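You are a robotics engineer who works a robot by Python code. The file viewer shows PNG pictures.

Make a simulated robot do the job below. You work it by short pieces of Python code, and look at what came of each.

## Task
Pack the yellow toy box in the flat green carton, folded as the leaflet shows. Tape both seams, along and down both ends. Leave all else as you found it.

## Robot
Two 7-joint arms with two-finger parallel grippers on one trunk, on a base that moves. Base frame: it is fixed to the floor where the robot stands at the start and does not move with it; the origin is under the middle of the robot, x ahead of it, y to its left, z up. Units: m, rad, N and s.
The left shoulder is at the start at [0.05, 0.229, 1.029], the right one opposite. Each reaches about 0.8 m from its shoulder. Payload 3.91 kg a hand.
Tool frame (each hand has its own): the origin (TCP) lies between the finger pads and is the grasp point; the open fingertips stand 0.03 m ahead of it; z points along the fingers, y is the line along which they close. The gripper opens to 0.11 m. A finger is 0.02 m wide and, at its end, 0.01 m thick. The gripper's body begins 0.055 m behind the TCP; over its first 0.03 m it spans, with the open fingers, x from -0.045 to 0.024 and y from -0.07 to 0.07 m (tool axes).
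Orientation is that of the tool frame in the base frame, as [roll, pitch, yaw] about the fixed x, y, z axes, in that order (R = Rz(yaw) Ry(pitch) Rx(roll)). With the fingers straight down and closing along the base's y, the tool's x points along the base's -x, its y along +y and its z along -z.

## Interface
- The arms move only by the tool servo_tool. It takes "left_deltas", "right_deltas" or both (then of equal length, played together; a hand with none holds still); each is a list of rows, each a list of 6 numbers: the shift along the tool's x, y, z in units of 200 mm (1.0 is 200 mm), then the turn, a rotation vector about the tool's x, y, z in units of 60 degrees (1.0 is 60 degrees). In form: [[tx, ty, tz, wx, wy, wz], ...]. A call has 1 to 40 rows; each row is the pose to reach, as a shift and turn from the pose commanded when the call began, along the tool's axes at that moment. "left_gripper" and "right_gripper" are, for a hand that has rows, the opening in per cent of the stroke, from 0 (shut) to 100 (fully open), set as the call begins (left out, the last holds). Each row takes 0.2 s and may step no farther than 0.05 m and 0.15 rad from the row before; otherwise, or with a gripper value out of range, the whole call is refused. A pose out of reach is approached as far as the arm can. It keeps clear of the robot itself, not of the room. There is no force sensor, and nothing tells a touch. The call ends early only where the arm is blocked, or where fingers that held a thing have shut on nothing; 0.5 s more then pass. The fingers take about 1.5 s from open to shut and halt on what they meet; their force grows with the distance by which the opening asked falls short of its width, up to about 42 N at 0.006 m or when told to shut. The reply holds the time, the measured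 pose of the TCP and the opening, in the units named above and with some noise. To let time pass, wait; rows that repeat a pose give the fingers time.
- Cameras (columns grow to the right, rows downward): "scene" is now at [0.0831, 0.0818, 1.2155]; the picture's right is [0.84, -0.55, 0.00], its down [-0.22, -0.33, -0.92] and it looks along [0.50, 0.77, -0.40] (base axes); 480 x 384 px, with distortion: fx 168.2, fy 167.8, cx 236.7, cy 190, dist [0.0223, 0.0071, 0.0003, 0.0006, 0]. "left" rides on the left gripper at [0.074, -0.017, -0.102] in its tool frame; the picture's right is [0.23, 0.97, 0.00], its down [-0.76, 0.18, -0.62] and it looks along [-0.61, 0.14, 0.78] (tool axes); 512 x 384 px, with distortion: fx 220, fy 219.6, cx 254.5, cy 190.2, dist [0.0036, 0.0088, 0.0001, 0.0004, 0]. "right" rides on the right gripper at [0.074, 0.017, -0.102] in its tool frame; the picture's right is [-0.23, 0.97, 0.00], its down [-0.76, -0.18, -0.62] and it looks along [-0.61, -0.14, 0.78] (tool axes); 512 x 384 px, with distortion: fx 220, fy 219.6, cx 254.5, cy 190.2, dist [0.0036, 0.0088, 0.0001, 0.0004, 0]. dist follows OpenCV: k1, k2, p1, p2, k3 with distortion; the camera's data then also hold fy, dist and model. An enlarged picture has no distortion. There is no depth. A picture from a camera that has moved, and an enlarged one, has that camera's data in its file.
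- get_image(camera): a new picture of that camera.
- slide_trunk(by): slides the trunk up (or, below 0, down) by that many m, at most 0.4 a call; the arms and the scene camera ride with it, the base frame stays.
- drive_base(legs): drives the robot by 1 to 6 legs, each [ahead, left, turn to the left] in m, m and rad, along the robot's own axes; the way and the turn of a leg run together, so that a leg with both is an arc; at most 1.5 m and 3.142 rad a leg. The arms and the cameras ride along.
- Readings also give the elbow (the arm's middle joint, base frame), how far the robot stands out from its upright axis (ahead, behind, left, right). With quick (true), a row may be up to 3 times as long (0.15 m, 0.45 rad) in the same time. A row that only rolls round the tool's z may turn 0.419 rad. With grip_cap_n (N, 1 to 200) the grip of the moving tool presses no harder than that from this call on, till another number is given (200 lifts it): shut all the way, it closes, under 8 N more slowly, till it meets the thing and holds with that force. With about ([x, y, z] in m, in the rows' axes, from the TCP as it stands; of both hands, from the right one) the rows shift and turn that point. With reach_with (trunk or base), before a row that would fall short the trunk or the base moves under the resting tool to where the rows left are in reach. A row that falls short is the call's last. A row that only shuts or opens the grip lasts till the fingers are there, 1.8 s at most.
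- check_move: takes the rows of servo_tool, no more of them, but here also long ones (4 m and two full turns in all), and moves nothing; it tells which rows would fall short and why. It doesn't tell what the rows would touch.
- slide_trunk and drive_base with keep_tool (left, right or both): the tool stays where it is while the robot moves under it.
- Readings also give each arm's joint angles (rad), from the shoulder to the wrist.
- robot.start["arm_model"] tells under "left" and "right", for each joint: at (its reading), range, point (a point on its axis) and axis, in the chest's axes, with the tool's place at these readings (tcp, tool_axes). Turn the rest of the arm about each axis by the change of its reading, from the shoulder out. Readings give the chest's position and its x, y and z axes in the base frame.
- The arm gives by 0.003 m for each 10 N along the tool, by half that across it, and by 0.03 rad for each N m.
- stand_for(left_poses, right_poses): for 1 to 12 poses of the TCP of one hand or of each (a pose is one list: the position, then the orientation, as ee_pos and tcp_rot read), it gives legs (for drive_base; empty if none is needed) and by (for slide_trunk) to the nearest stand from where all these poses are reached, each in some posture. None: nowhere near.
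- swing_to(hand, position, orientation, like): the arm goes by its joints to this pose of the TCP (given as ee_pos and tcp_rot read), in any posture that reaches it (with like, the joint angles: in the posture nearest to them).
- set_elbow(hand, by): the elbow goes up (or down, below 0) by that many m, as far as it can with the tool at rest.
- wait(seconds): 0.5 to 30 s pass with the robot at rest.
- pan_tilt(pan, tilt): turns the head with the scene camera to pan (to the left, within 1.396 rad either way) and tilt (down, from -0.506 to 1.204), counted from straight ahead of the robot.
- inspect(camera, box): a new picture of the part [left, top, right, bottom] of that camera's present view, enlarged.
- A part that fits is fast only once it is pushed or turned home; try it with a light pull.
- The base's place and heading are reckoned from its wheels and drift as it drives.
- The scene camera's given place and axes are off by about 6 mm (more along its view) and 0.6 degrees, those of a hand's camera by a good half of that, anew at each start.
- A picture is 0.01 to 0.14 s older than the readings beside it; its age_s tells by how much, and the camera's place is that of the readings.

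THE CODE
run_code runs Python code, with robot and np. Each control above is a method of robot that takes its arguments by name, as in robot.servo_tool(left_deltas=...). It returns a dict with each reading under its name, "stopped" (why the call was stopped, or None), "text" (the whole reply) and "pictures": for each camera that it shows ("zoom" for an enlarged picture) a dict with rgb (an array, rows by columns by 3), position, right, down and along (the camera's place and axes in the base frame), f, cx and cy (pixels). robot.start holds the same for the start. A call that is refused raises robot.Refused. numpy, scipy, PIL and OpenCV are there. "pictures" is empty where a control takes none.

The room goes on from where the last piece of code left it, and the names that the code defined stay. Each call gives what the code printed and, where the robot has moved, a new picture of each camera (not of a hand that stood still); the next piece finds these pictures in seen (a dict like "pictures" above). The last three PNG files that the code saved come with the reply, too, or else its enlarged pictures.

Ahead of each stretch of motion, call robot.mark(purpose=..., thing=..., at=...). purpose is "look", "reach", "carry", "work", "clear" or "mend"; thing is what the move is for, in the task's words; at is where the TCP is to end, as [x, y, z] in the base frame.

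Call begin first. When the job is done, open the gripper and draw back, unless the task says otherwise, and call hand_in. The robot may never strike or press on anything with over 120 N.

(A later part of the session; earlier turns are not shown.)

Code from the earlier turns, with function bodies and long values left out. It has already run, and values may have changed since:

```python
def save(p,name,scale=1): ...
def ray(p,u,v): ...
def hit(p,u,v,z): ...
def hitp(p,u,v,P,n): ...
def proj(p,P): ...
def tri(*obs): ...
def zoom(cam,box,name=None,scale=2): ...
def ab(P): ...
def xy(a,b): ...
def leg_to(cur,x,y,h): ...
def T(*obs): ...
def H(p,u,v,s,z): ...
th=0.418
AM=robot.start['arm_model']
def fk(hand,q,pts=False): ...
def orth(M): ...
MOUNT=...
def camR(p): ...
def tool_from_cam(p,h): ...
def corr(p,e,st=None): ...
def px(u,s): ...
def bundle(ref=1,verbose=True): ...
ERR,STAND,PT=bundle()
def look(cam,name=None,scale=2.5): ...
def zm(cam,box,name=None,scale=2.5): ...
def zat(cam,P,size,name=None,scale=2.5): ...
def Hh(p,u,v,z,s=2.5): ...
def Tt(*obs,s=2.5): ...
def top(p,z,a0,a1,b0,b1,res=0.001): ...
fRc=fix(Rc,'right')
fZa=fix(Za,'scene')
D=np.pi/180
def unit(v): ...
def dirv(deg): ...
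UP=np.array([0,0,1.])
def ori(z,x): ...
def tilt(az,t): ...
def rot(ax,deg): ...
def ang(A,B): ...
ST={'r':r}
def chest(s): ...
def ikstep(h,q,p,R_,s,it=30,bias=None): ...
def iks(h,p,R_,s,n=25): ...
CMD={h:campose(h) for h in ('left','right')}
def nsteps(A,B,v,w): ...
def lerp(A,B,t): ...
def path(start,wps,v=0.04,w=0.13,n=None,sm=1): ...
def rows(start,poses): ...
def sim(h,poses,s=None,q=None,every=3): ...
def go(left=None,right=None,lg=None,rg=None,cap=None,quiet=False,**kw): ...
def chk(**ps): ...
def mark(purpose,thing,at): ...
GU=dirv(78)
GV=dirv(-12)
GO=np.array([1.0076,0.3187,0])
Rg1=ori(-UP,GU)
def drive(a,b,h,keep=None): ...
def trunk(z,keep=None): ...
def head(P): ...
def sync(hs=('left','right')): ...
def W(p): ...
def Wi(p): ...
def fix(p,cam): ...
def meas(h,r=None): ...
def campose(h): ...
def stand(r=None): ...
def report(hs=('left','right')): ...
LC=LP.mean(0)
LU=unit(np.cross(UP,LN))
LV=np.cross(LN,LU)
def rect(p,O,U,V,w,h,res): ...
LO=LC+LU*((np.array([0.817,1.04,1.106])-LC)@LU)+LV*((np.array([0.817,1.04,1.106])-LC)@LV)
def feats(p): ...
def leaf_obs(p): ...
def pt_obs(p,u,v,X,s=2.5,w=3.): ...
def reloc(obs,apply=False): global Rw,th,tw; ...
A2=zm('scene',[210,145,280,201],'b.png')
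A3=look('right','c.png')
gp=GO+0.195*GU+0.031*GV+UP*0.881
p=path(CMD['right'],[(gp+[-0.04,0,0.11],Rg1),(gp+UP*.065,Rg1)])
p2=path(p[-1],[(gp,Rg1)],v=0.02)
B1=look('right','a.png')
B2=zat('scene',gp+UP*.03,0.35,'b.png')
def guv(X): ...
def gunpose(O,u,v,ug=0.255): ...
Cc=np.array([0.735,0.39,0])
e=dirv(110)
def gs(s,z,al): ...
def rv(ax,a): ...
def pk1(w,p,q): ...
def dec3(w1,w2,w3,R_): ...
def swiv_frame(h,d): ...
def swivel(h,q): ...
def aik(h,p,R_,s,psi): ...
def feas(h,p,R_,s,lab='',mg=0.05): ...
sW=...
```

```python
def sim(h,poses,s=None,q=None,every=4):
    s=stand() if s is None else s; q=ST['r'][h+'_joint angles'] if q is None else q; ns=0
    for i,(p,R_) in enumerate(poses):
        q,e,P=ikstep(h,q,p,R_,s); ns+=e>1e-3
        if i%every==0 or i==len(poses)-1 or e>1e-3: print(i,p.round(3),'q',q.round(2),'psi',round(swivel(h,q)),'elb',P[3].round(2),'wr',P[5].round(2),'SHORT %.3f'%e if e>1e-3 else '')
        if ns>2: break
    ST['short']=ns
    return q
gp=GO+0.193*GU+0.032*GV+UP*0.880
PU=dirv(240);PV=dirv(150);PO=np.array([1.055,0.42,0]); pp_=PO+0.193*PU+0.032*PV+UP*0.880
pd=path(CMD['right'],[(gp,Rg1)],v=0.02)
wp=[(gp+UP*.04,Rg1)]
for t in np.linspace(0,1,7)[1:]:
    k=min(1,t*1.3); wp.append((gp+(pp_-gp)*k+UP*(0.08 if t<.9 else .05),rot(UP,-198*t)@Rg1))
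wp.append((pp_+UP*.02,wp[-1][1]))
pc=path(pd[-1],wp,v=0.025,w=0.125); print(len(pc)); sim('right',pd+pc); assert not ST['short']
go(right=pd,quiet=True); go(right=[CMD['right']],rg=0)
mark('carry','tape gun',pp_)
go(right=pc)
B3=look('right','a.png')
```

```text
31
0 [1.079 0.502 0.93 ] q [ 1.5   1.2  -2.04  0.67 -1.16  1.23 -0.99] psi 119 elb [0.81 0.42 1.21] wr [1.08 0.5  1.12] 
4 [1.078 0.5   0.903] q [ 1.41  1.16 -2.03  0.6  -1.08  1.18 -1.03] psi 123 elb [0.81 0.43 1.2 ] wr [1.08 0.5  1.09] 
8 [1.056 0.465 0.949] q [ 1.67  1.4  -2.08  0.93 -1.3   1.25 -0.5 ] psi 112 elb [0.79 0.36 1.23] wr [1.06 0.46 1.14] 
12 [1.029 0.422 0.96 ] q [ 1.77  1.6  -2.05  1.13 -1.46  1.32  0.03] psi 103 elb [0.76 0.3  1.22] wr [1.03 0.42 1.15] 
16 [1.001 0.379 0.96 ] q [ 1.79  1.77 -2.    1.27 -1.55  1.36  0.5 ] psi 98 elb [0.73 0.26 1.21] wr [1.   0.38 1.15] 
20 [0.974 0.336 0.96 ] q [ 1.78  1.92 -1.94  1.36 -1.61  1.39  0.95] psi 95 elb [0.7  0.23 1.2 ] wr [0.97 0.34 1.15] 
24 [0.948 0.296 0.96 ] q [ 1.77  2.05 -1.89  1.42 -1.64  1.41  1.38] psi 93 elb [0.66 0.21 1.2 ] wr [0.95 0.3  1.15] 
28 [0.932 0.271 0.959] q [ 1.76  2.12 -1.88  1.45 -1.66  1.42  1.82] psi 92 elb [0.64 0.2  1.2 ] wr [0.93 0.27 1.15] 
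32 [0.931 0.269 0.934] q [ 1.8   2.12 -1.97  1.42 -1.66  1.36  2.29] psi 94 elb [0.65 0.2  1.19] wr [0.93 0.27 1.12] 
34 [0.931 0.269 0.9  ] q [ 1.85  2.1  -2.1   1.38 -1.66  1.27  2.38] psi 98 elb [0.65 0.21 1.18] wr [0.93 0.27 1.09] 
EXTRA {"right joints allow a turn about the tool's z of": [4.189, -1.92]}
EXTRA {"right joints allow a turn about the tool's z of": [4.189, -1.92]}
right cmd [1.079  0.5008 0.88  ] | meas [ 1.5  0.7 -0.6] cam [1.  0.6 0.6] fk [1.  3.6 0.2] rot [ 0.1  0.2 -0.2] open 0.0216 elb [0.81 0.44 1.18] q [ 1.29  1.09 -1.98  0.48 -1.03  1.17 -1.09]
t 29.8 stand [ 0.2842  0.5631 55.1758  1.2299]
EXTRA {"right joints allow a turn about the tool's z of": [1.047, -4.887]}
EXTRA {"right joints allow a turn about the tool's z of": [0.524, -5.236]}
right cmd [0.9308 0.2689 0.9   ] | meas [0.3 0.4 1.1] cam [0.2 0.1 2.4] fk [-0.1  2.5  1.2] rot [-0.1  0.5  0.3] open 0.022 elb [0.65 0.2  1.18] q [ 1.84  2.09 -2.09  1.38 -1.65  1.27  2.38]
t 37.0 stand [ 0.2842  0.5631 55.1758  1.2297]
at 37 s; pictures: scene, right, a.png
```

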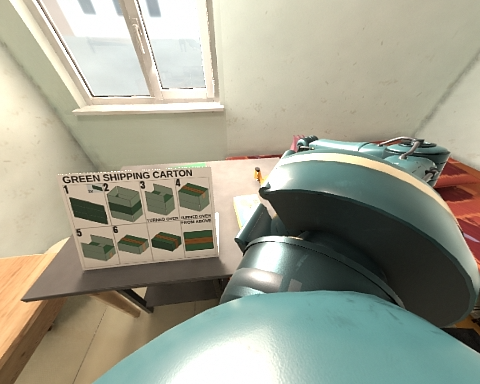

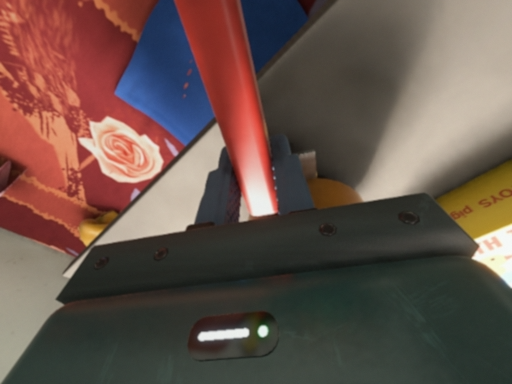

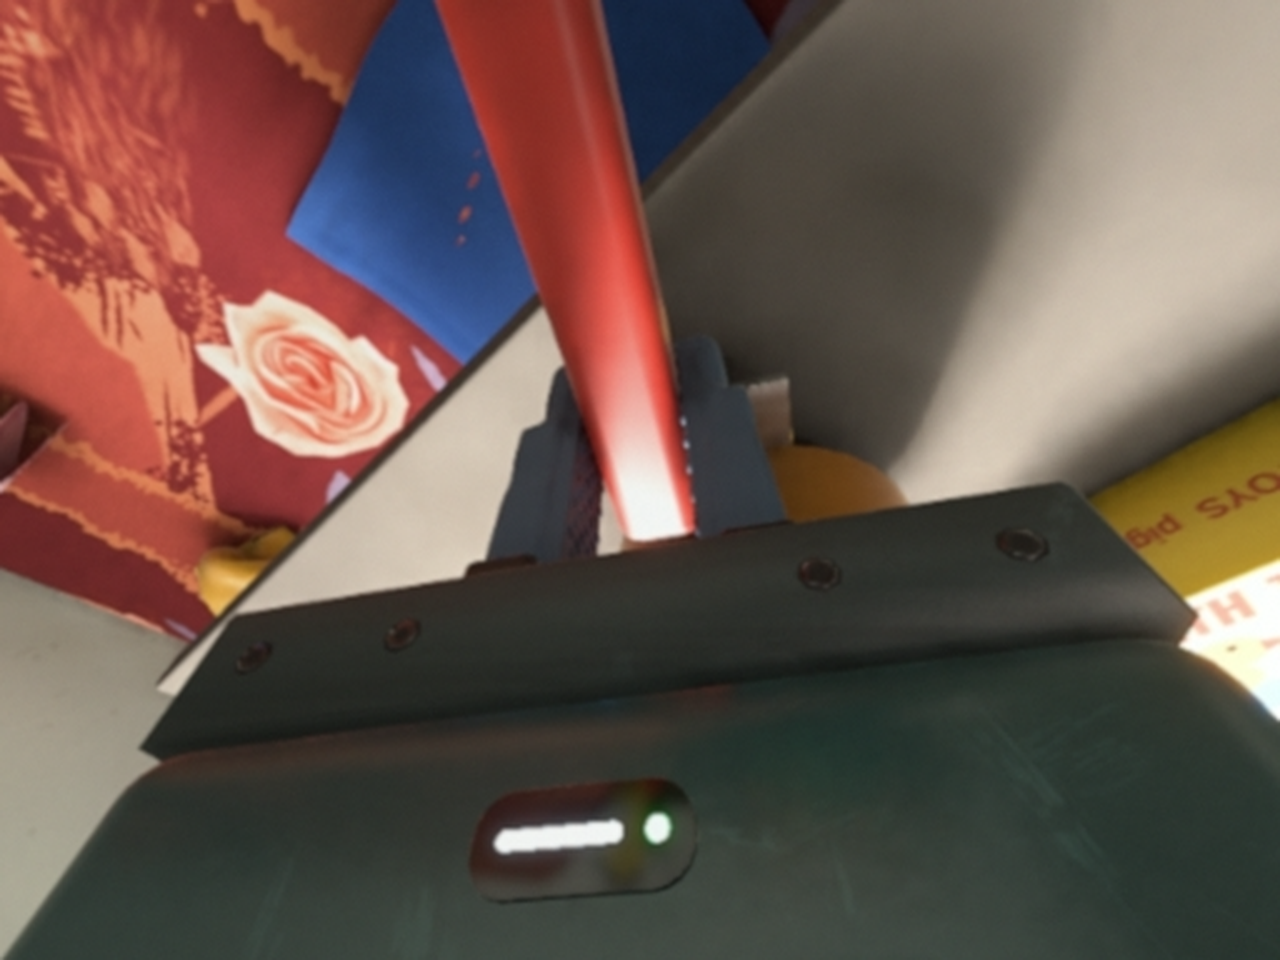

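```python
_go=go
def go(*a,**k):
    import io,contextlib
    f=io.StringIO()
    try:
        with contextlib.redirect_stdout(f): _go(*a,**k)
    finally:
        for l in f.getvalue().splitlines():
            if l.startswith('EXTRA'):
                d={k_:v for k_,v in eval(l[6:]).items() if 'joints allow' not in k_}
                if d: print('EXTRA',d)
            else: print(l)
X=Hh(B3,787,376,.863); print((X-PO)@PU,(X-PO)@PV)
Rp=CMD['right'][1]
go(right=path(CMD['right'],[(pp_,Rp)],v=0.008))
mark('clear','tape gun',pp_+UP*.07)
go(right=[CMD['right']],rg=0.045,quiet=True)
TOY=np.mean([PT[k] for k in ('toyFL','toyFR','toyNR','toyNL')],0); Rtoy=ori(-UP,dirv(6.1))
p=path(CMD['right'],[(pp_+UP*.075,Rp),((pp_+TOY)/2+UP*.1,rot(UP,70)@Rp),(TOY+UP*.06,Rtoy)]); sim('right',p); assert not ST['short']
mark('reach','yellow toy box',TOY)
go(right=p,rg=0.11)
B4=look('right','a.png')
```

```text
0.18035840165171604 0.07346123943449576
right cmd [0.9308 0.2689 0.88  ] | meas [ 0.3 -0.2  0.1] cam [ 0.2 -1.1 -0.3] fk [0.7 2.8 0.2] rot [-0.3  0.  -0.3] open 0.022 elb [0.66 0.21 1.18] q [ 1.86  2.07 -2.18  1.35 -1.64  1.2   2.39]
t 38.0 stand [ 0.2842  0.5631 55.1758  1.2297]
0 [0.931 0.269 0.919] q [ 1.8   2.11 -2.02  1.41 -1.65  1.3   2.39] psi 97 elb [0.65 0.2  1.19] wr [0.93 0.27 1.11] 
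4 [0.914 0.305 0.965] q [ 1.73  2.15 -1.85  1.6  -1.66  1.42  2.14] psi 93 elb [0.64 0.2  1.2 ] wr [0.91 0.3  1.15] 
8 [0.893 0.351 0.977] q [ 1.7   2.14 -1.82  1.78 -1.67  1.45  1.79] psi 92 elb [0.64 0.2  1.21] wr [0.89 0.35 1.17] 
12 [0.869 0.401 0.977] q [ 1.68  2.1  -1.83  1.93 -1.68  1.44  1.47] psi 93 elb [0.65 0.2  1.21] wr [0.87 0.4  1.17] 
16 [0.842 0.458 0.959] q [ 1.66  2.   -1.91  2.05 -1.72  1.37  1.18] psi 96 elb [0.68 0.22 1.21] wr [0.84 0.46 1.15] 
18 [0.829 0.487 0.949] q [ 1.65  1.93 -1.94  2.09 -1.75  1.33  1.05] psi 98 elb [0.69 0.23 1.22] wr [0.83 0.49 1.14] 
right cmd [0.8289 0.4872 0.9494] | meas [-0.6 -0.3  1.1] cam [-1.3 -0.6  2.8] fk [-1.5  2.4  0.5] rot [ 0.1 -0.   0. ] open 0.1101 elb [0.69 0.23 1.22] q [ 1.66  1.93 -1.95  2.1  -1.75  1.34  1.05]
t 43.0 stand [ 0.2842  0.5631 55.1758  1.2281]
at 43 s; pictures: scene, right, a.png
```

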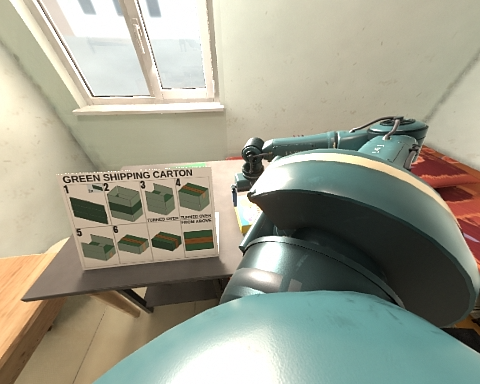

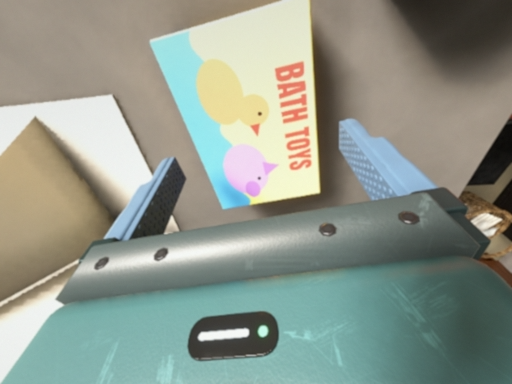

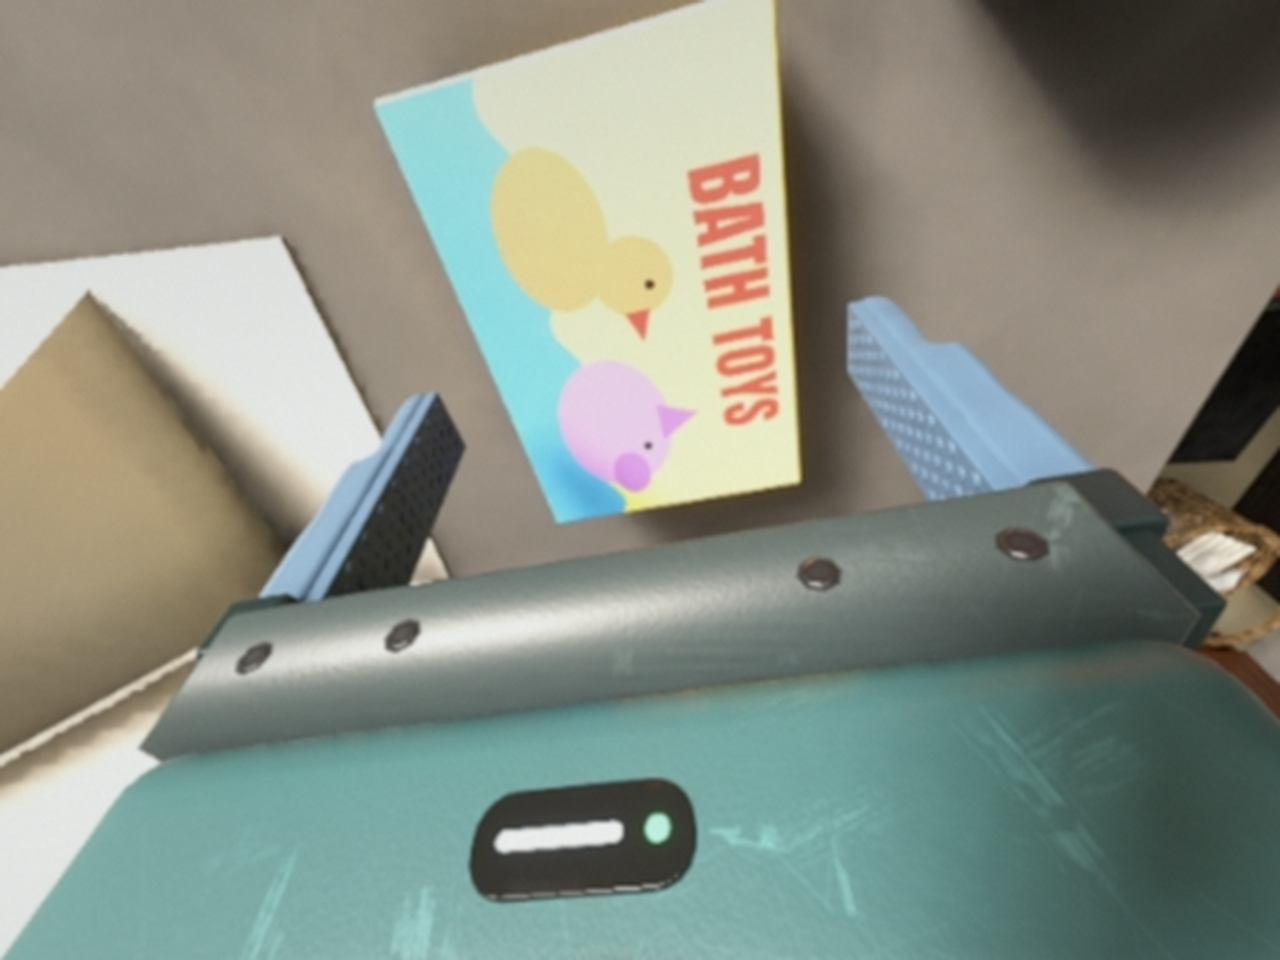

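```python
def rel(p,h):
    "the picture with its pose taken from the commanded tool pose (free of reading noise)"
    q=dict(p['raw']); t,R_=CMD[h]; C=R_@MOUNT[h][0]; q['position']=t+R_@MOUNT[h][1]; q['right'],q['down'],q['along']=C.T
    q=corr(q,ERR[h]); q['raw']=p['raw']; return q
b=rel(B4,'right'); ys=[]
for n,(u,v) in dict(toyFL=(375,105),toyNL=(556,523),toyNR=(802,482),e=(776,5)).items():
    X=Rtoy.T@(Hh(b,u,v,.8895)-TOY); ys.append(X[1]); print(n,X)
dy=np.mean(ys); assert abs(dy)<0.004
g=TOY+Rtoy[:,1]*dy; g[2]=0.887
mark('reach','yellow toy box',g)
go(right=path(CMD['right'],[(g,Rtoy)],v=0.018),quiet=True); go(right=[CMD['right']],rg=0,cap=18)
assert 0.095<ST['r']['right_opening']<0.104
TP=np.array([0.925,0.535,0.887]); Rtp=ori(-UP,dirv(90))
p=path(CMD['right'],[(g+UP*.03,Rtoy),(g+[0.02,0.035,.04],rot(UP,25)@Rtoy),(TP+UP*.03,Rtp)],v=0.025)
p+=path(p[-1],[(TP,Rtp)],v=0.01); sim('right',p); assert not ST['short']
mark('carry','yellow toy box',TP)
go(right=p)
mark('clear','yellow toy box',TP+UP*.08)
go(right=[CMD['right']],rg=0.11,quiet=True)
B5=look('right','a.png')
```

```text
toyFL [ 0.0743 -0.0506 -0.0001]
toyNL [-0.0727 -0.0522 -0.0001]
toyNR [-0.0732  0.0478 -0.0001]
e [ 0.0708  0.0477 -0.0001]
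right cmd [0.8287 0.489  0.887 ] | meas [-1.1  0.9 -0.5] cam [-0.7  1.   0.2] fk [-0.6  2.7 -0.4] rot [ 0.  -0.1 -0. ] open 0.0984 elb [0.71 0.25 1.21] q [ 1.62  1.83 -2.14  2.01 -1.82  1.11  1.1 ]
t 45.3 stand [ 0.2842  0.5631 55.1758  1.2284]
0 [0.83  0.491 0.907] q [ 1.64  1.86 -2.08  2.03 -1.8   1.19  1.05] psi 103 elb [0.71 0.24 1.21] wr [0.83 0.49 1.1 ] 
4 [0.852 0.523 0.926] q [ 1.66  1.76 -2.03  1.97 -1.73  1.24  0.63] psi 102 elb [0.73 0.27 1.22] wr [0.85 0.52 1.12] 
8 [0.888 0.53  0.922] q [ 1.66  1.67 -2.03  1.81 -1.67  1.21  0.05] psi 103 elb [0.75 0.29 1.22] wr [0.89 0.53 1.11] 
12 [0.925 0.535 0.917] q [ 1.66  1.58 -2.04  1.64 -1.6   1.18 -0.55] psi 106 elb [0.76 0.31 1.22] wr [0.93 0.54 1.11] 
16 [0.925 0.535 0.887] q [ 1.6   1.54 -2.1   1.6  -1.58  1.08 -0.55] psi 111 elb [0.77 0.32 1.22] wr [0.92 0.53 1.08] 
right cmd [0.925 0.535 0.887] | meas [-0.1  0.1  0. ] cam [-1.2  1.1  0.8] fk [-0.9  4.  -0.5] rot [-0.1  0.  -0. ] open 0.0983 elb [0.77 0.32 1.22] q [ 1.48  1.53 -1.97  1.6  -1.59  1.08 -0.54]
t 49.1 stand [ 0.2842  0.5631 55.1758  1.2284]
at 50 s; pictures: scene, right, a.png
```

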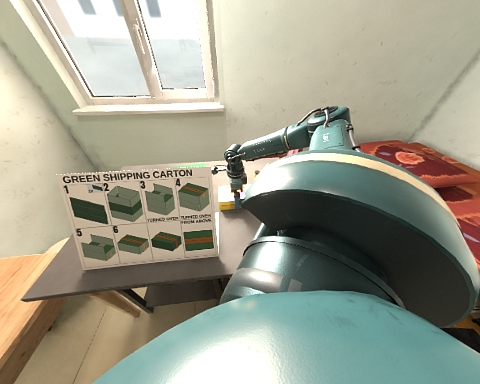

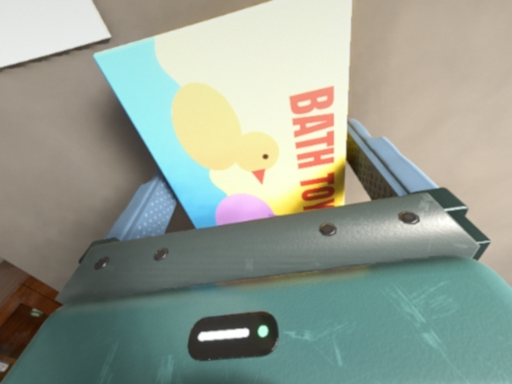

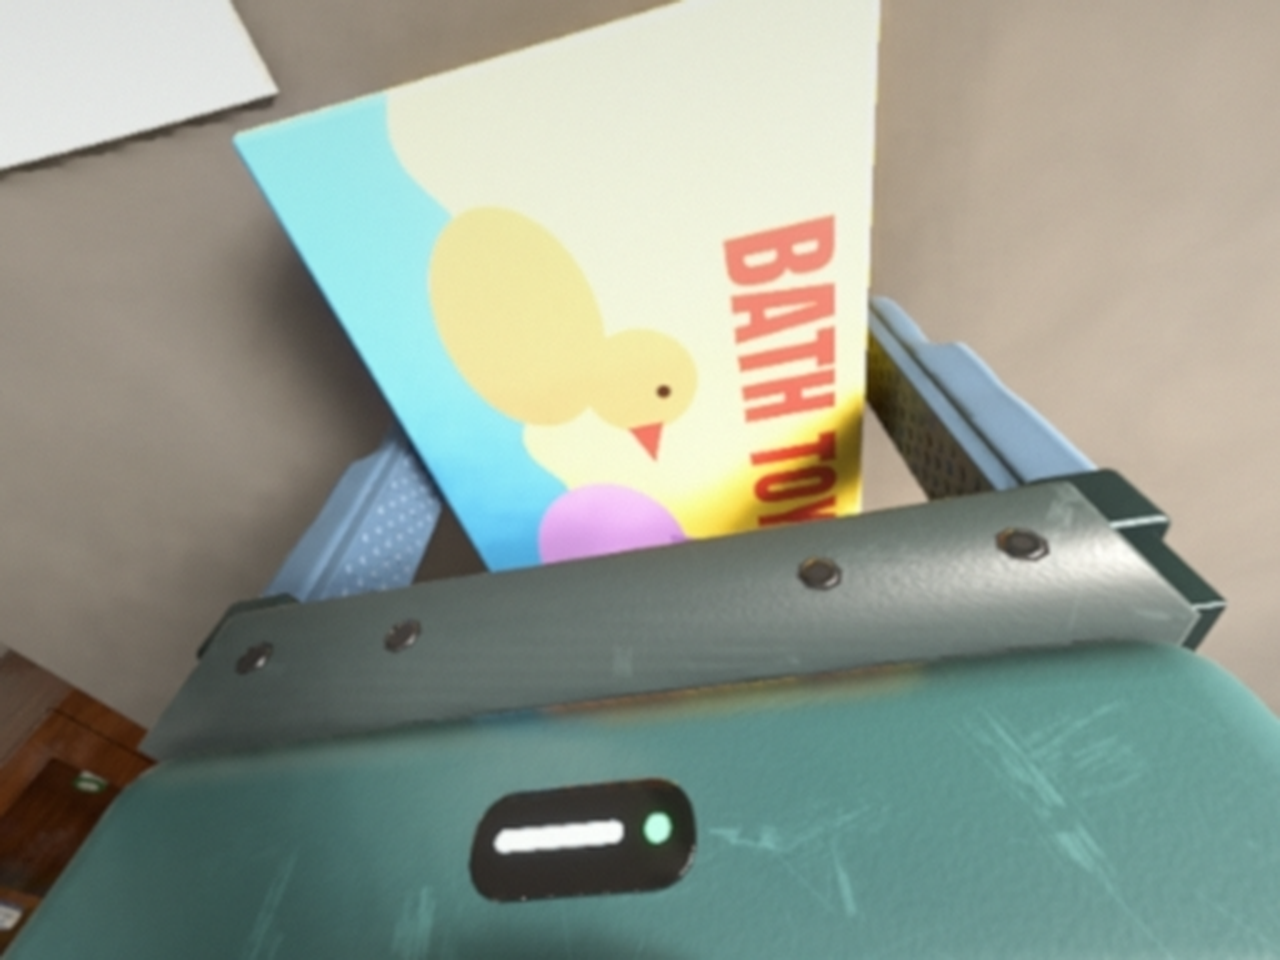

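```python
def dleaf(X):
    X=np.atleast_2d(X); d=X-LO; u=np.clip(d@LU,0,.425); v=np.clip(-d@LV,0,.308)
    return np.linalg.norm(X-(LO+u[:,None]*LU-v[:,None]*LV),axis=1)
def seg(A,B,n=12): return np.linspace(A,B,n)
def clear(P,p,R_):
    return [round(float(x),3) for x in (dleaf(seg(P[1],P[3])).min()-.065,dleaf(seg(P[3],P[5])).min()-.05,
        dleaf([p+R_@np.array(x) for x in [(0,.05,-.08),(0,-.05,-.08),(.08,0,-.11),(0,0,.01),(-.025,0,-.1),(0,0,-.14)]]).min()-.03)]
def sim(h,poses,s=None,q=None,every=4):
    s=stand() if s is None else s; q=ST['r'][h+'_joint angles'] if q is None else q; ns=0; cl=[]
    for i,(p,R_) in enumerate(poses):
        q,e,P=ikstep(h,q,p,R_,s); ns+=e>1e-3; cl.append(clear(P,p,R_))
        if i%every==0 or i==len(poses)-1 or e>1e-3: print(i,p.round(3),'q',q.round(2),'psi',round(swivel(h,q)),'elb',P[3].round(2),'wr',P[5].round(2),'SHORT %.3f'%e if e>1e-3 else '')
        if ns>2: break
    ST['short']=ns; print(h,'leaflet clearance',np.min(cl,0),np.argmin(cl,0))
    return q
def tip(P,R_,off=(0,0,0.03)): return (np.array(P,float)-R_@np.array(off,float),R_)
Rd=tilt(-70,52); c0=np.array([1.048,0.949,0.848]); c1=c0+0.203*dirv(110)
Rpin=ori(dirv(-62),dirv(-152))
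for sL in (np.array([0.285,0.87,-45,1.229]),):
    c,C=chest(sL); st=(c+C@[0.353,0.389,0.004],C@ori(-UP,[-1,0,0])); print(st[0])
    p=path(st,[([0.90,1.10,1.17],tilt(-70,15)@rot(UP,60))]); q=sim('left',p,sL)
    sL[3]=1.11
    p=path((p[-1][0]-UP*.119,p[-1][1]),[tip(c0+[-.02,.04,.08],Rd),tip(c0,Rd),tip(c1,Rd),(c1+[-.02,.1,.06],Rd),([0.93,1.27,.843],Rpin),([0.965,1.2,.843],Rpin),([0.93,1.22,1.2],Rpin)]); q=sim('left',p,sL,q)
```

```text
[0.8097 0.8955 1.233 ]
0 [0.817 0.911 1.228] q [ 2.38  1.38 -1.84  1.87  1.9  -2.01  0.67] psi 77 elb [0.74 1.17 1.28] wr [0.82 0.92 1.42] 
3 [0.837 0.958 1.214] q [ 2.97  1.53 -2.42  1.85  1.84 -2.01  0.89] psi 71 elb [0.71 1.2  1.25] wr [0.84 0.97 1.4 ] SHORT 0.002
4 [0.844 0.974 1.209] q [ 2.97  1.56 -2.42  1.82  1.8  -2.01  0.96] psi 69 elb [0.71 1.2  1.24] wr [0.85 0.99 1.4 ] SHORT 0.011
5 [0.851 0.99  1.204] q [ 2.97  1.6  -2.41  1.79  1.76 -2.01  1.04] psi 67 elb [0.71 1.2  1.23] wr [0.86 1.   1.39] SHORT 0.020
left leaflet clearance [0.166 0.161 0.065] [0 5 5]
0 [0.913 1.091 1.04 ] q [ 2.6   1.88 -1.9   1.59  1.52 -2.01  1.55] psi 50 elb [0.67 1.23 1.04] wr [0.9  1.15 1.22] 
4 [0.963 1.053 0.996] q [ 2.65  1.89 -2.13  1.41  1.71 -1.65  1.86] psi 58 elb [0.67 1.23 1.03] wr [0.94 1.16 1.15] 
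8 [1.014 1.014 0.948] q [ 2.76  1.91 -2.44  1.29  1.9  -1.25  2.09] psi 66 elb [0.68 1.22 1.02] wr [0.97 1.15 1.07] 
12 [1.023 1.017 0.866] q [ 2.18  1.67 -2.53  1.17  2.65 -0.85  1.67] psi 106 elb [0.7  1.22 1.09] wr [0.97 1.16 0.98] 
16 [0.972 1.164 0.872] q [ 2.1   1.97 -2.17  1.04  2.38 -1.24  1.59] psi 90 elb [0.63 1.26 1.05] wr [0.92 1.3  0.99] 
20 [0.954 1.244 0.899] q [ 2.1   2.04 -1.99  0.86  2.34 -1.42  1.28] psi 81 elb [0.61 1.27 1.04] wr [0.89 1.39 1.  ] 
24 [0.946 1.254 0.878] q [ 2.31  2.18 -2.02  0.86  2.34 -1.39  0.73] psi 70 elb [0.59 1.26 0.99] wr [0.85 1.4  0.95] 
28 [0.937 1.263 0.858] q [ 2.58  2.19 -2.06  0.56  2.36 -1.6   0.1 ] psi 59 elb [0.61 1.24 0.97] wr [0.84 1.42 0.89] 
30 [0.932 1.267 0.848] q [ 2.88  2.02 -2.36  0.04  2.45 -1.87 -0.34] psi -118 elb [0.65 1.22 0.98] wr [0.83 1.43 0.86] SHORT 0.006
31 [0.936 1.259 0.844] q [ 2.96  2.   -2.57  0.03  2.65 -1.91 -0.43] psi -112 elb [0.64 1.23 0.97] wr [0.83 1.42 0.85] SHORT 0.013
32 [0.948 1.233 0.844] q [ 2.95  2.05 -2.56  0.13  2.61 -1.81 -0.44] psi -28 elb [0.67 1.2  0.98] wr [0.86 1.4  0.84] SHORT 0.002
left leaflet clearance [0.096 0.088 0.042] [32 11  0]
at 50 s; pictures: none, as the robot has not moved
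```

```python
Rpin=ori(dirv(-58),dirv(-148))
sL=np.array([0.285,0.87,-32,1.229])
c,C=chest(sL); st=(c+C@[0.353,0.389,0.004],C@ori(-UP,[-1,0,0])); print(st[0])
Rm=lerp(st,(st[0],Rd),.4)[1]; print(Rm[:,2],ang(st[1],Rd)/D)
Rm=rot(dirv(20),-25)@ori(-UP,dirv(200)); print(Rm[:,2])
p=path(st,[([0.91,1.10,1.19],Rm)]); q=sim('left',p,sL)
sL[3]=1.13
p=path((p[-1][0]-UP*.099,p[-1][1]),[tip(c0+[-.02,.04,.08],Rd),tip(c0,Rd),tip(c1,Rd),(c1+[-.02,.08,.06],Rd),([0.925,1.255,.843],Rpin),([0.96,1.2,.843],Rpin),([0.95,1.2,1.2],Rpin)]); q=sim('left',p,sL,q)
```

```text
[0.7905 1.0128 1.233 ]
[-0.1814 -0.3964 -0.9   ] 145.97039975332822
[ 0.1445 -0.3971 -0.9063]
0 [0.805 1.024 1.228] q [ 2.32  1.37 -1.79  1.83  1.89 -1.98  0.63] psi 77 elb [0.66 1.26 1.28] wr [0.81 1.03 1.42] 
4 [0.865 1.067 1.206] q [ 2.28  1.5  -1.81  1.64  1.84 -1.81  0.78] psi 73 elb [0.64 1.28 1.25] wr [0.86 1.12 1.39] 
7 [0.91 1.1  1.19] q [ 2.26  1.55 -1.84  1.5   1.84 -1.65  0.92] psi 72 elb [0.63 1.29 1.24] wr [0.88 1.18 1.36] 
left leaflet clearance [0.248 0.225 0.073] [0 3 2]
0 [0.919 1.093 1.08 ] q [ 2.23  1.54 -1.86  1.46  1.88 -1.59  1.  ] psi 75 elb [0.64 1.29 1.14] wr [0.89 1.18 1.25] 
4 [0.954 1.065 1.034] q [ 2.09  1.47 -1.97  1.32  2.11 -1.35  1.32] psi 86 elb [0.65 1.27 1.15] wr [0.93 1.17 1.19] 
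8 [0.989 1.037 0.988] q [ 1.92  1.39 -2.04  1.21  2.39 -1.09  1.59] psi 98 elb [0.67 1.25 1.15] wr [0.96 1.17 1.12] 
12 [1.024 1.003 0.929] q [ 1.7   1.26 -2.06  1.1   2.73 -0.84  1.74] psi 110 elb [0.7  1.22 1.13] wr [0.97 1.14 1.05] 
16 [1.011 1.05  0.866] q [ 1.4   1.3  -1.9   1.01  2.86 -0.86  1.53] psi 114 elb [0.69 1.23 1.11] wr [0.96 1.19 0.98] 
20 [0.964 1.192 0.888] q [ 1.1   1.53 -1.59  0.93  2.86 -1.14  1.38] psi 115 elb [0.64 1.28 1.12] wr [0.91 1.33 1.  ] 
21 [0.959 1.214 0.901] q [ 0.62  1.56 -1.09  0.9   2.86 -1.19  1.33] psi 114 elb [0.63 1.29 1.12] wr [0.9  1.35 1.02] SHORT 0.001
24 [0.95  1.229 0.892] q [-0.66  1.31  0.52  1.01  2.56 -1.12  1.08] psi 92 elb [0.58 1.31 1.06] wr [0.87 1.37 0.99] 
28 [0.939 1.24  0.871] q [-0.48  1.09  0.55  0.97  2.53 -1.15  0.5 ] psi 77 elb [0.56 1.3  1.  ] wr [0.83 1.39 0.93] 
32 [0.929 1.251 0.85 ] q [-0.17  0.97  0.51  0.66  2.51 -1.43 -0.13] psi 62 elb [0.58 1.27 0.96] wr [0.82 1.41 0.86] 
36 [0.959 1.2   0.882] q [-0.08  0.94  0.49  0.8   2.49 -1.34 -0.2 ] psi 56 elb [0.59 1.25 0.95] wr [0.86 1.36 0.88] 
40 [0.954 1.2   1.041] q [-0.43  1.09  0.85  1.2   2.53 -1.17  0.17] psi 59 elb [0.56 1.3  1.01] wr [0.85 1.36 1.04] 
44 [0.95 1.2  1.2 ] q [-0.55  1.29  1.2   1.24  2.44 -1.19  0.53] psi 52 elb [0.58 1.31 1.07] wr [0.85 1.36 1.2 ] 
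left leaflet clearance [0.117 0.082 0.061] [14 14  3]
at 50 s; pictures: none, as the robot has not moved
```

```python
p=path(CMD['right'],[(TP+UP*.075,Rtp),([0.84,0.40,1.10],ori(-UP,dirv(130)))]); sim('right',p); assert not ST['short']
mark('clear','yellow toy box',[0.84,0.40,1.10])
go(right=p)
B6=look('right','a.png')
mark('reach','flat green carton',c0+UP*.02)
drive(0.28,0.865,-32); head([0.85,1.05,0.9]); report()
A1=zat('scene',LC+[0,.05,-.02],0.6,'b.png'); reloc(leaf_obs(A1))
```

```text
0 [0.925 0.535 0.923] q [ 1.55  1.59 -1.92  1.65 -1.6   1.2  -0.55] psi 105 elb [0.76 0.31 1.22] wr [0.92 0.54 1.11] 
4 [0.883 0.468 1.03 ] q [ 1.7   1.92 -1.68  1.92 -1.61  1.59 -0.95] psi 88 elb [0.7  0.23 1.22] wr [0.88 0.47 1.22] 
7 [0.84 0.4  1.1 ] q [ 1.74  2.15 -1.44  2.04 -1.53  1.86 -1.41] psi 77 elb [0.64 0.2  1.2 ] wr [0.84 0.4  1.29] 
right leaflet clearance [0.248 0.085 0.049] [0 0 3]
right cmd [0.84 0.4  1.1 ] | meas [-0.1  0.7  0.3] cam [-0.2  0.9  0.2] fk [0.1 2.7 0.2] rot [ 0.  -0.1  0.1] open 0.1101 elb [0.63 0.19 1.23] q [ 1.61  2.15 -1.38  2.05 -1.49  1.78 -1.41]
t 52.0 stand [ 0.2842  0.5632 55.1758  1.2286]
drive None {'cut short': 'leg 1'} [  0.2806   0.8643 -32.3721   1.2282]
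left cmd [0.7875 1.0046 1.2324] | meas [-0.5  0.2  0.4] cam [ 0.9  0.2 -0.5] fk [ 0.4 -1.1  0.5] rot [-0.   0.   0.1] open 0.1097 elb [0.66 1.24 1.29] q [ 2.32  1.33 -1.78  1.87  1.91 -2.01  0.6 ]
right cmd [0.1445 0.3018 1.0996] | meas [ 0.6  1.  -0.9] cam [-0.6 -0.5  1.1] fk [-0.2  0.2 -0.3] rot [-0.1 -0.  -0.1] open 0.1101 elb [-0.07  0.5   1.23] q [ 1.61  2.15 -1.38  2.05 -1.49  1.78 -1.41]
t 58.5 stand [  0.2807   0.8644 -32.3721   1.2282]
reloc n 416 shift mm [-0.9 -2.2] deg -0.05 median mrad 0.67
at 59 s; pictures: scene, right, left, a.png, b.png
```

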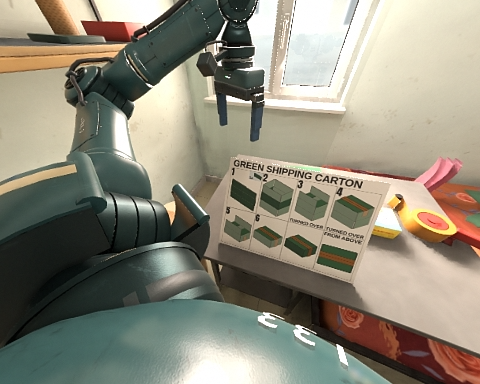

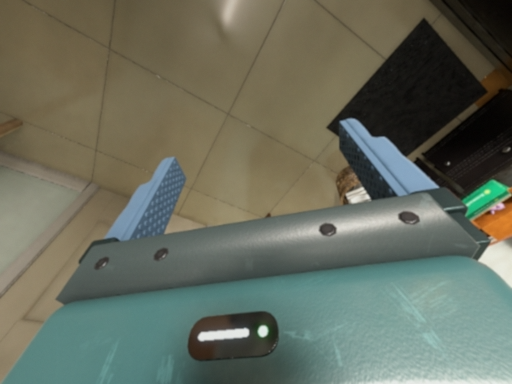

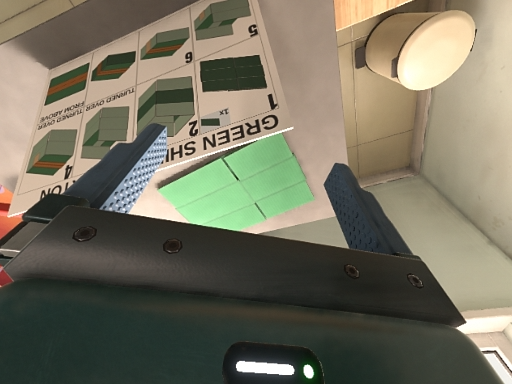

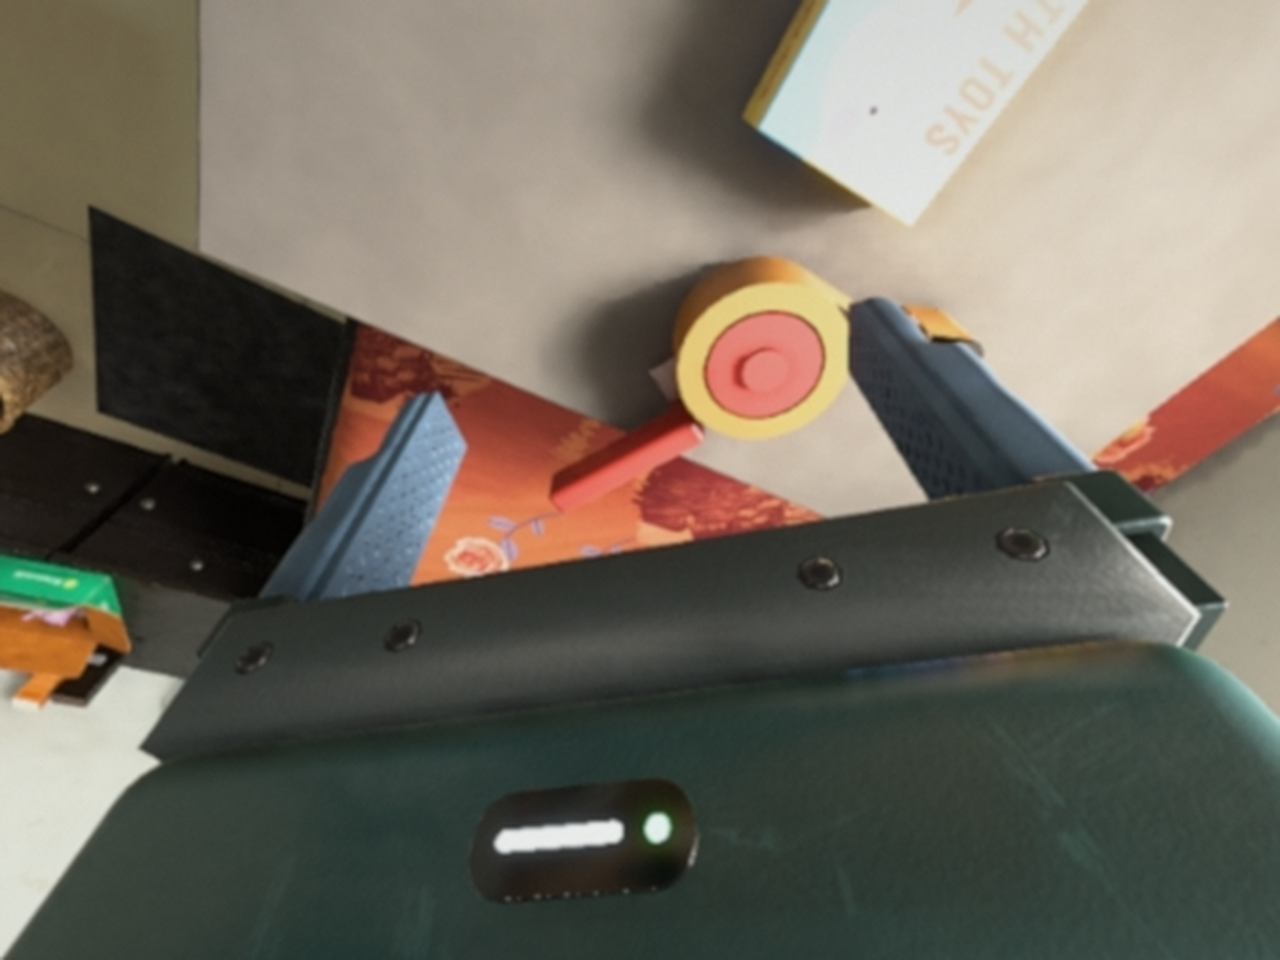

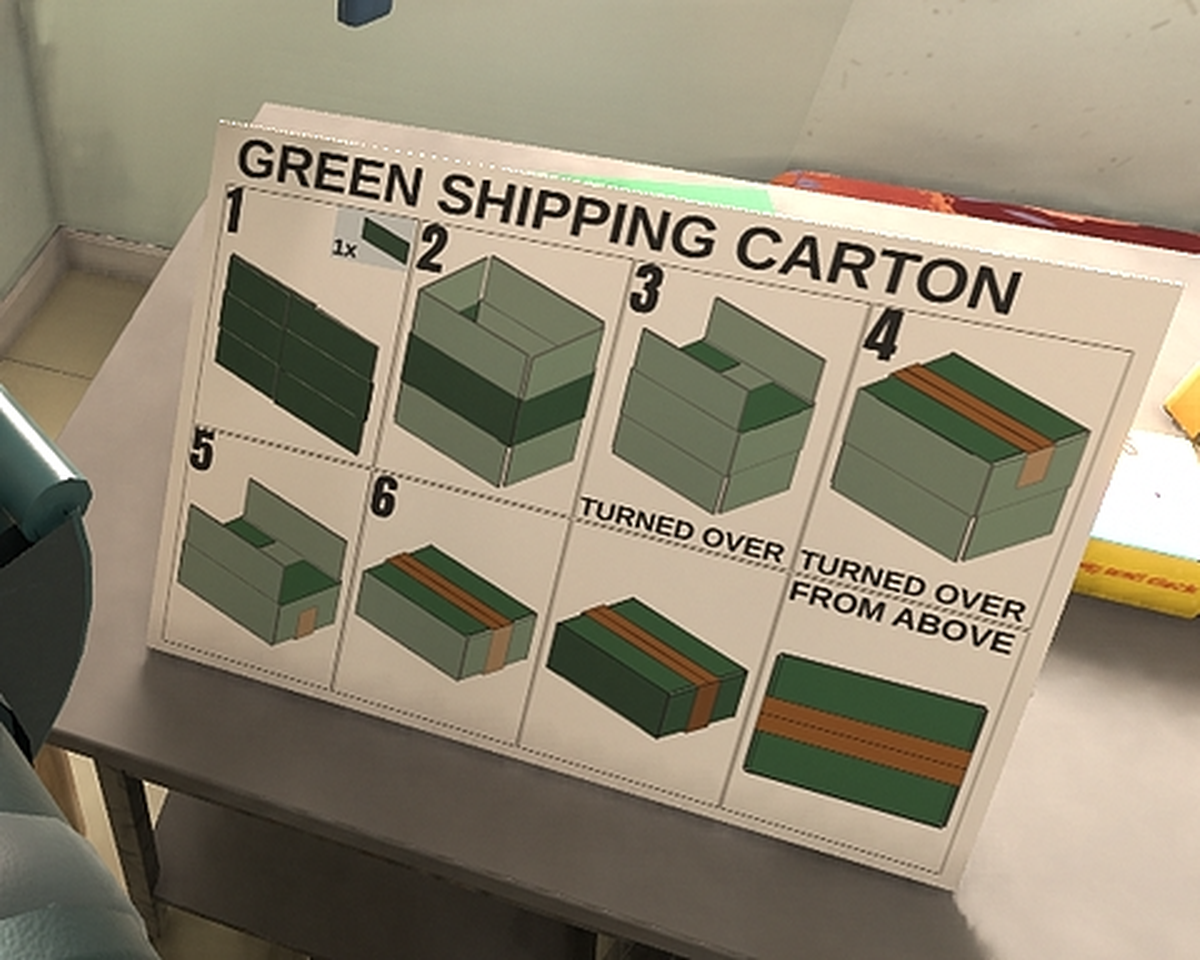

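```python
def drive(a,b,h,keep=None):
    g=W([a,b,0]); leg=leg_to(ST['r']['robot x, y, heading'],g[0],g[1],th+h*D); s0=stand()
    kw={'keep_tool':keep} if keep else {}
    r=robot.drive_base(legs=[leg],**kw); ST['r']=r; ST['drive']=r
    print('drive',r['stopped'],[l for l in r['text'].splitlines() if l.split(':')[0] not in robot.start],stand())
    sync()
print(ST['r']['text'])
C1=zm('left',[150,115,325,246],'a.png')
C2=zm('left',[110,0,310,150],'b.png')
reloc(leaf_obs(C2)); reloc(leaf_obs(C2)+leaf_obs(A1),apply=True)
C1=fix(C1['raw'],'left')
```

```text
time: 58.5
left_ee_pos: [0.3113, 1.2377, 1.2328]
left_tcp_rot: [3.141, 0.0, 2.996]
left_opening: 0.1097
left_joint angles: [2.323, 1.326, -1.782, 1.868, 1.913, -2.011, 0.599]
left_elbow: [0.1017, 1.4061, 1.2894]
right_ee_pos: [0.0097, 0.3356, 1.0987]
right_tcp_rot: [3.14, -0.001, 1.163]
right_opening: 0.1101
right_joint angles: [1.609, 2.154, -1.381, 2.046, -1.487, 1.775, -1.41]
right_elbow: [-0.2701, 0.4262, 1.2271]
trunk travel left (down, up): [-0.448, 0.055]
robot x, y, heading: [-0.0943, 0.9039, -0.147]
stands out: [0.401, 0.295, 0.588, 0.596]
chest position: [-0.0959, 0.9035, 1.2282]
chest axes: [[0.9893, -0.1456, 0.0], [0.1456, 0.9893, 0.0], [0.0, 0.0, 1.0]]
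head pan, tilt: [0.88, 0.742]
reloc n 336 shift mm [-3.4 -3.2] deg -0.44 median mrad 2.17
reloc n 752 shift mm [-1.5 -2.7] deg -0.13 median mrad 1.71
at 59 s; pictures: a.png, b.png
```

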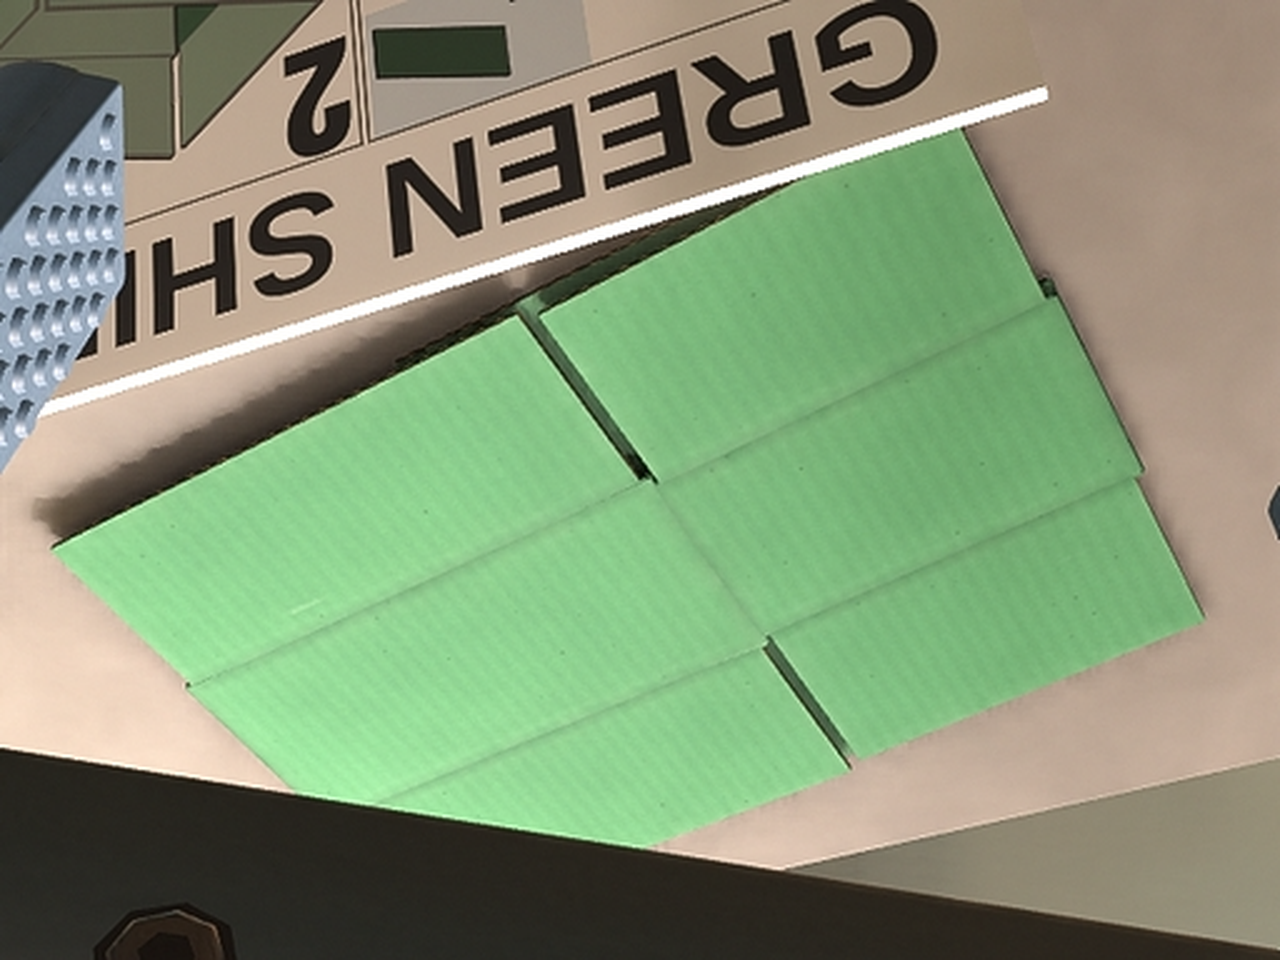

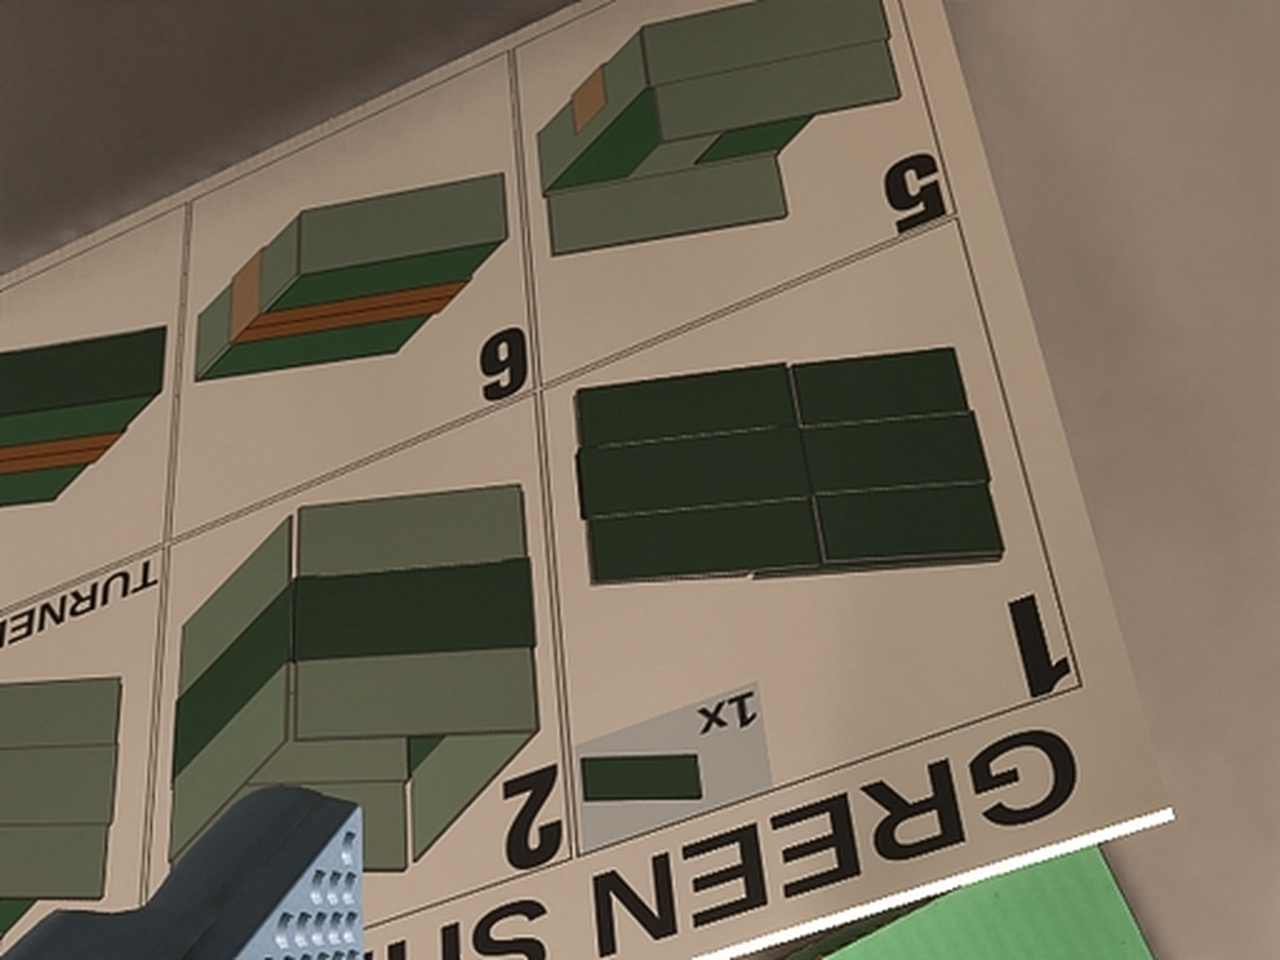

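```python
for n,(u,v),o in [('l1',(1058,294),(fRc,1123,273)),('l2',(1145,471),(fRc,1102,449)),('r1',(186,685),(fRc,128,582))]: print(n,Tt((C1,u,v),o))
print('slot',tri((C1,px(770,2.5),px(639,2.5)),(fZa,px(780,2),px(286,2))))
mark('reach','flat green carton',tip(c0,Rd)[0])
p=path(CMD['left'],[([0.91,1.10,1.19],Rm)]); sim('left',p); assert not ST['short']
go(left=p,lg=0,cap=200)
trunk(1.13)
p=path(CMD['left'],[tip(c0+[-.02,.04,.08],Rd),tip(c0+UP*.03,Rd)]); sim('left',p); assert not ST['short']
go(left=p)
C3=look('left','a.png')
```

```text
l1 (array([1.0092, 1.033 , 0.8443]), 0.0002)
l2 (array([1.0934, 1.0472, 0.8443]), 0.0006)
r1 (array([1.0696, 0.6543, 0.8494]), 0.0009)
slot (array([1.1214, 0.8899, 0.8516]), [0.0009191645891340618, 0.0009191645891342619])
0 [0.802 1.014 1.227] q [ 2.32  1.38 -1.79  1.83  1.89 -1.98  0.63] psi 77 elb [0.66 1.25 1.28] wr [0.8  1.02 1.42] 
4 [0.864 1.063 1.206] q [ 2.29  1.51 -1.81  1.63  1.83 -1.82  0.77] psi 72 elb [0.64 1.27 1.25] wr [0.85 1.11 1.39] 
7 [0.91 1.1  1.19] q [ 2.26  1.56 -1.83  1.47  1.83 -1.67  0.89] psi 71 elb [0.63 1.28 1.24] wr [0.88 1.18 1.36] 
left leaflet clearance [0.244 0.221 0.071] [0 3 3]
left cmd [0.91 1.1  1.19] | meas [-0.8  0.9  2.4] cam [0.2 0.9 1.9] fk [-0.4 -0.8  2.1] rot [ 0.  -0.2  0.1] open 0.0001 elb [0.63 1.28 1.24] q [ 2.2   1.56 -1.76  1.47  1.83 -1.67  0.89]
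t 60.5 stand [  0.2798   0.8629 -32.5035   1.2282]
trunk None {} [  0.2798   0.8629 -32.5035   1.1304]
0 [0.918 1.093 1.083] q [ 2.17  1.55 -1.79  1.43  1.87 -1.62  0.98] psi 73 elb [0.63 1.28 1.14] wr [0.89 1.17 1.25] 
4 [0.951 1.066 1.038] q [ 2.05  1.48 -1.89  1.3   2.08 -1.39  1.28] psi 84 elb [0.65 1.26 1.15] wr [0.93 1.17 1.19] 
8 [0.985 1.039 0.994] q [ 1.89  1.41 -1.97  1.19  2.35 -1.15  1.55] psi 95 elb [0.67 1.25 1.14] wr [0.95 1.17 1.13] 
12 [1.019 1.01  0.946] q [ 1.71  1.3  -2.01  1.09  2.65 -0.91  1.76] psi 106 elb [0.69 1.22 1.14] wr [0.97 1.15 1.06] 
14 [1.04  0.971 0.896] q [ 1.53  1.14 -1.98  0.94  2.83 -0.83  1.67] psi 113 elb [0.72 1.18 1.12] wr [0.99 1.11 1.01] 
left leaflet clearance [0.106 0.066 0.062] [14 14  3]
left cmd [1.0399 0.9712 0.8965] | meas [-1.  -0.3 -0.6] cam [-0.7  1.2 -1.1] fk [-0.   0.2 -0.3] rot [-0.2  0.2 -0.1] open 0.0001 elb [0.71 1.19 1.1 ] q [ 1.39  1.16 -1.73  0.93  2.66 -0.86  1.74]
t 65.8 stand [  0.2798   0.8629 -32.5035   1.1286]
at 66 s; pictures: scene, right, left, a.png
```

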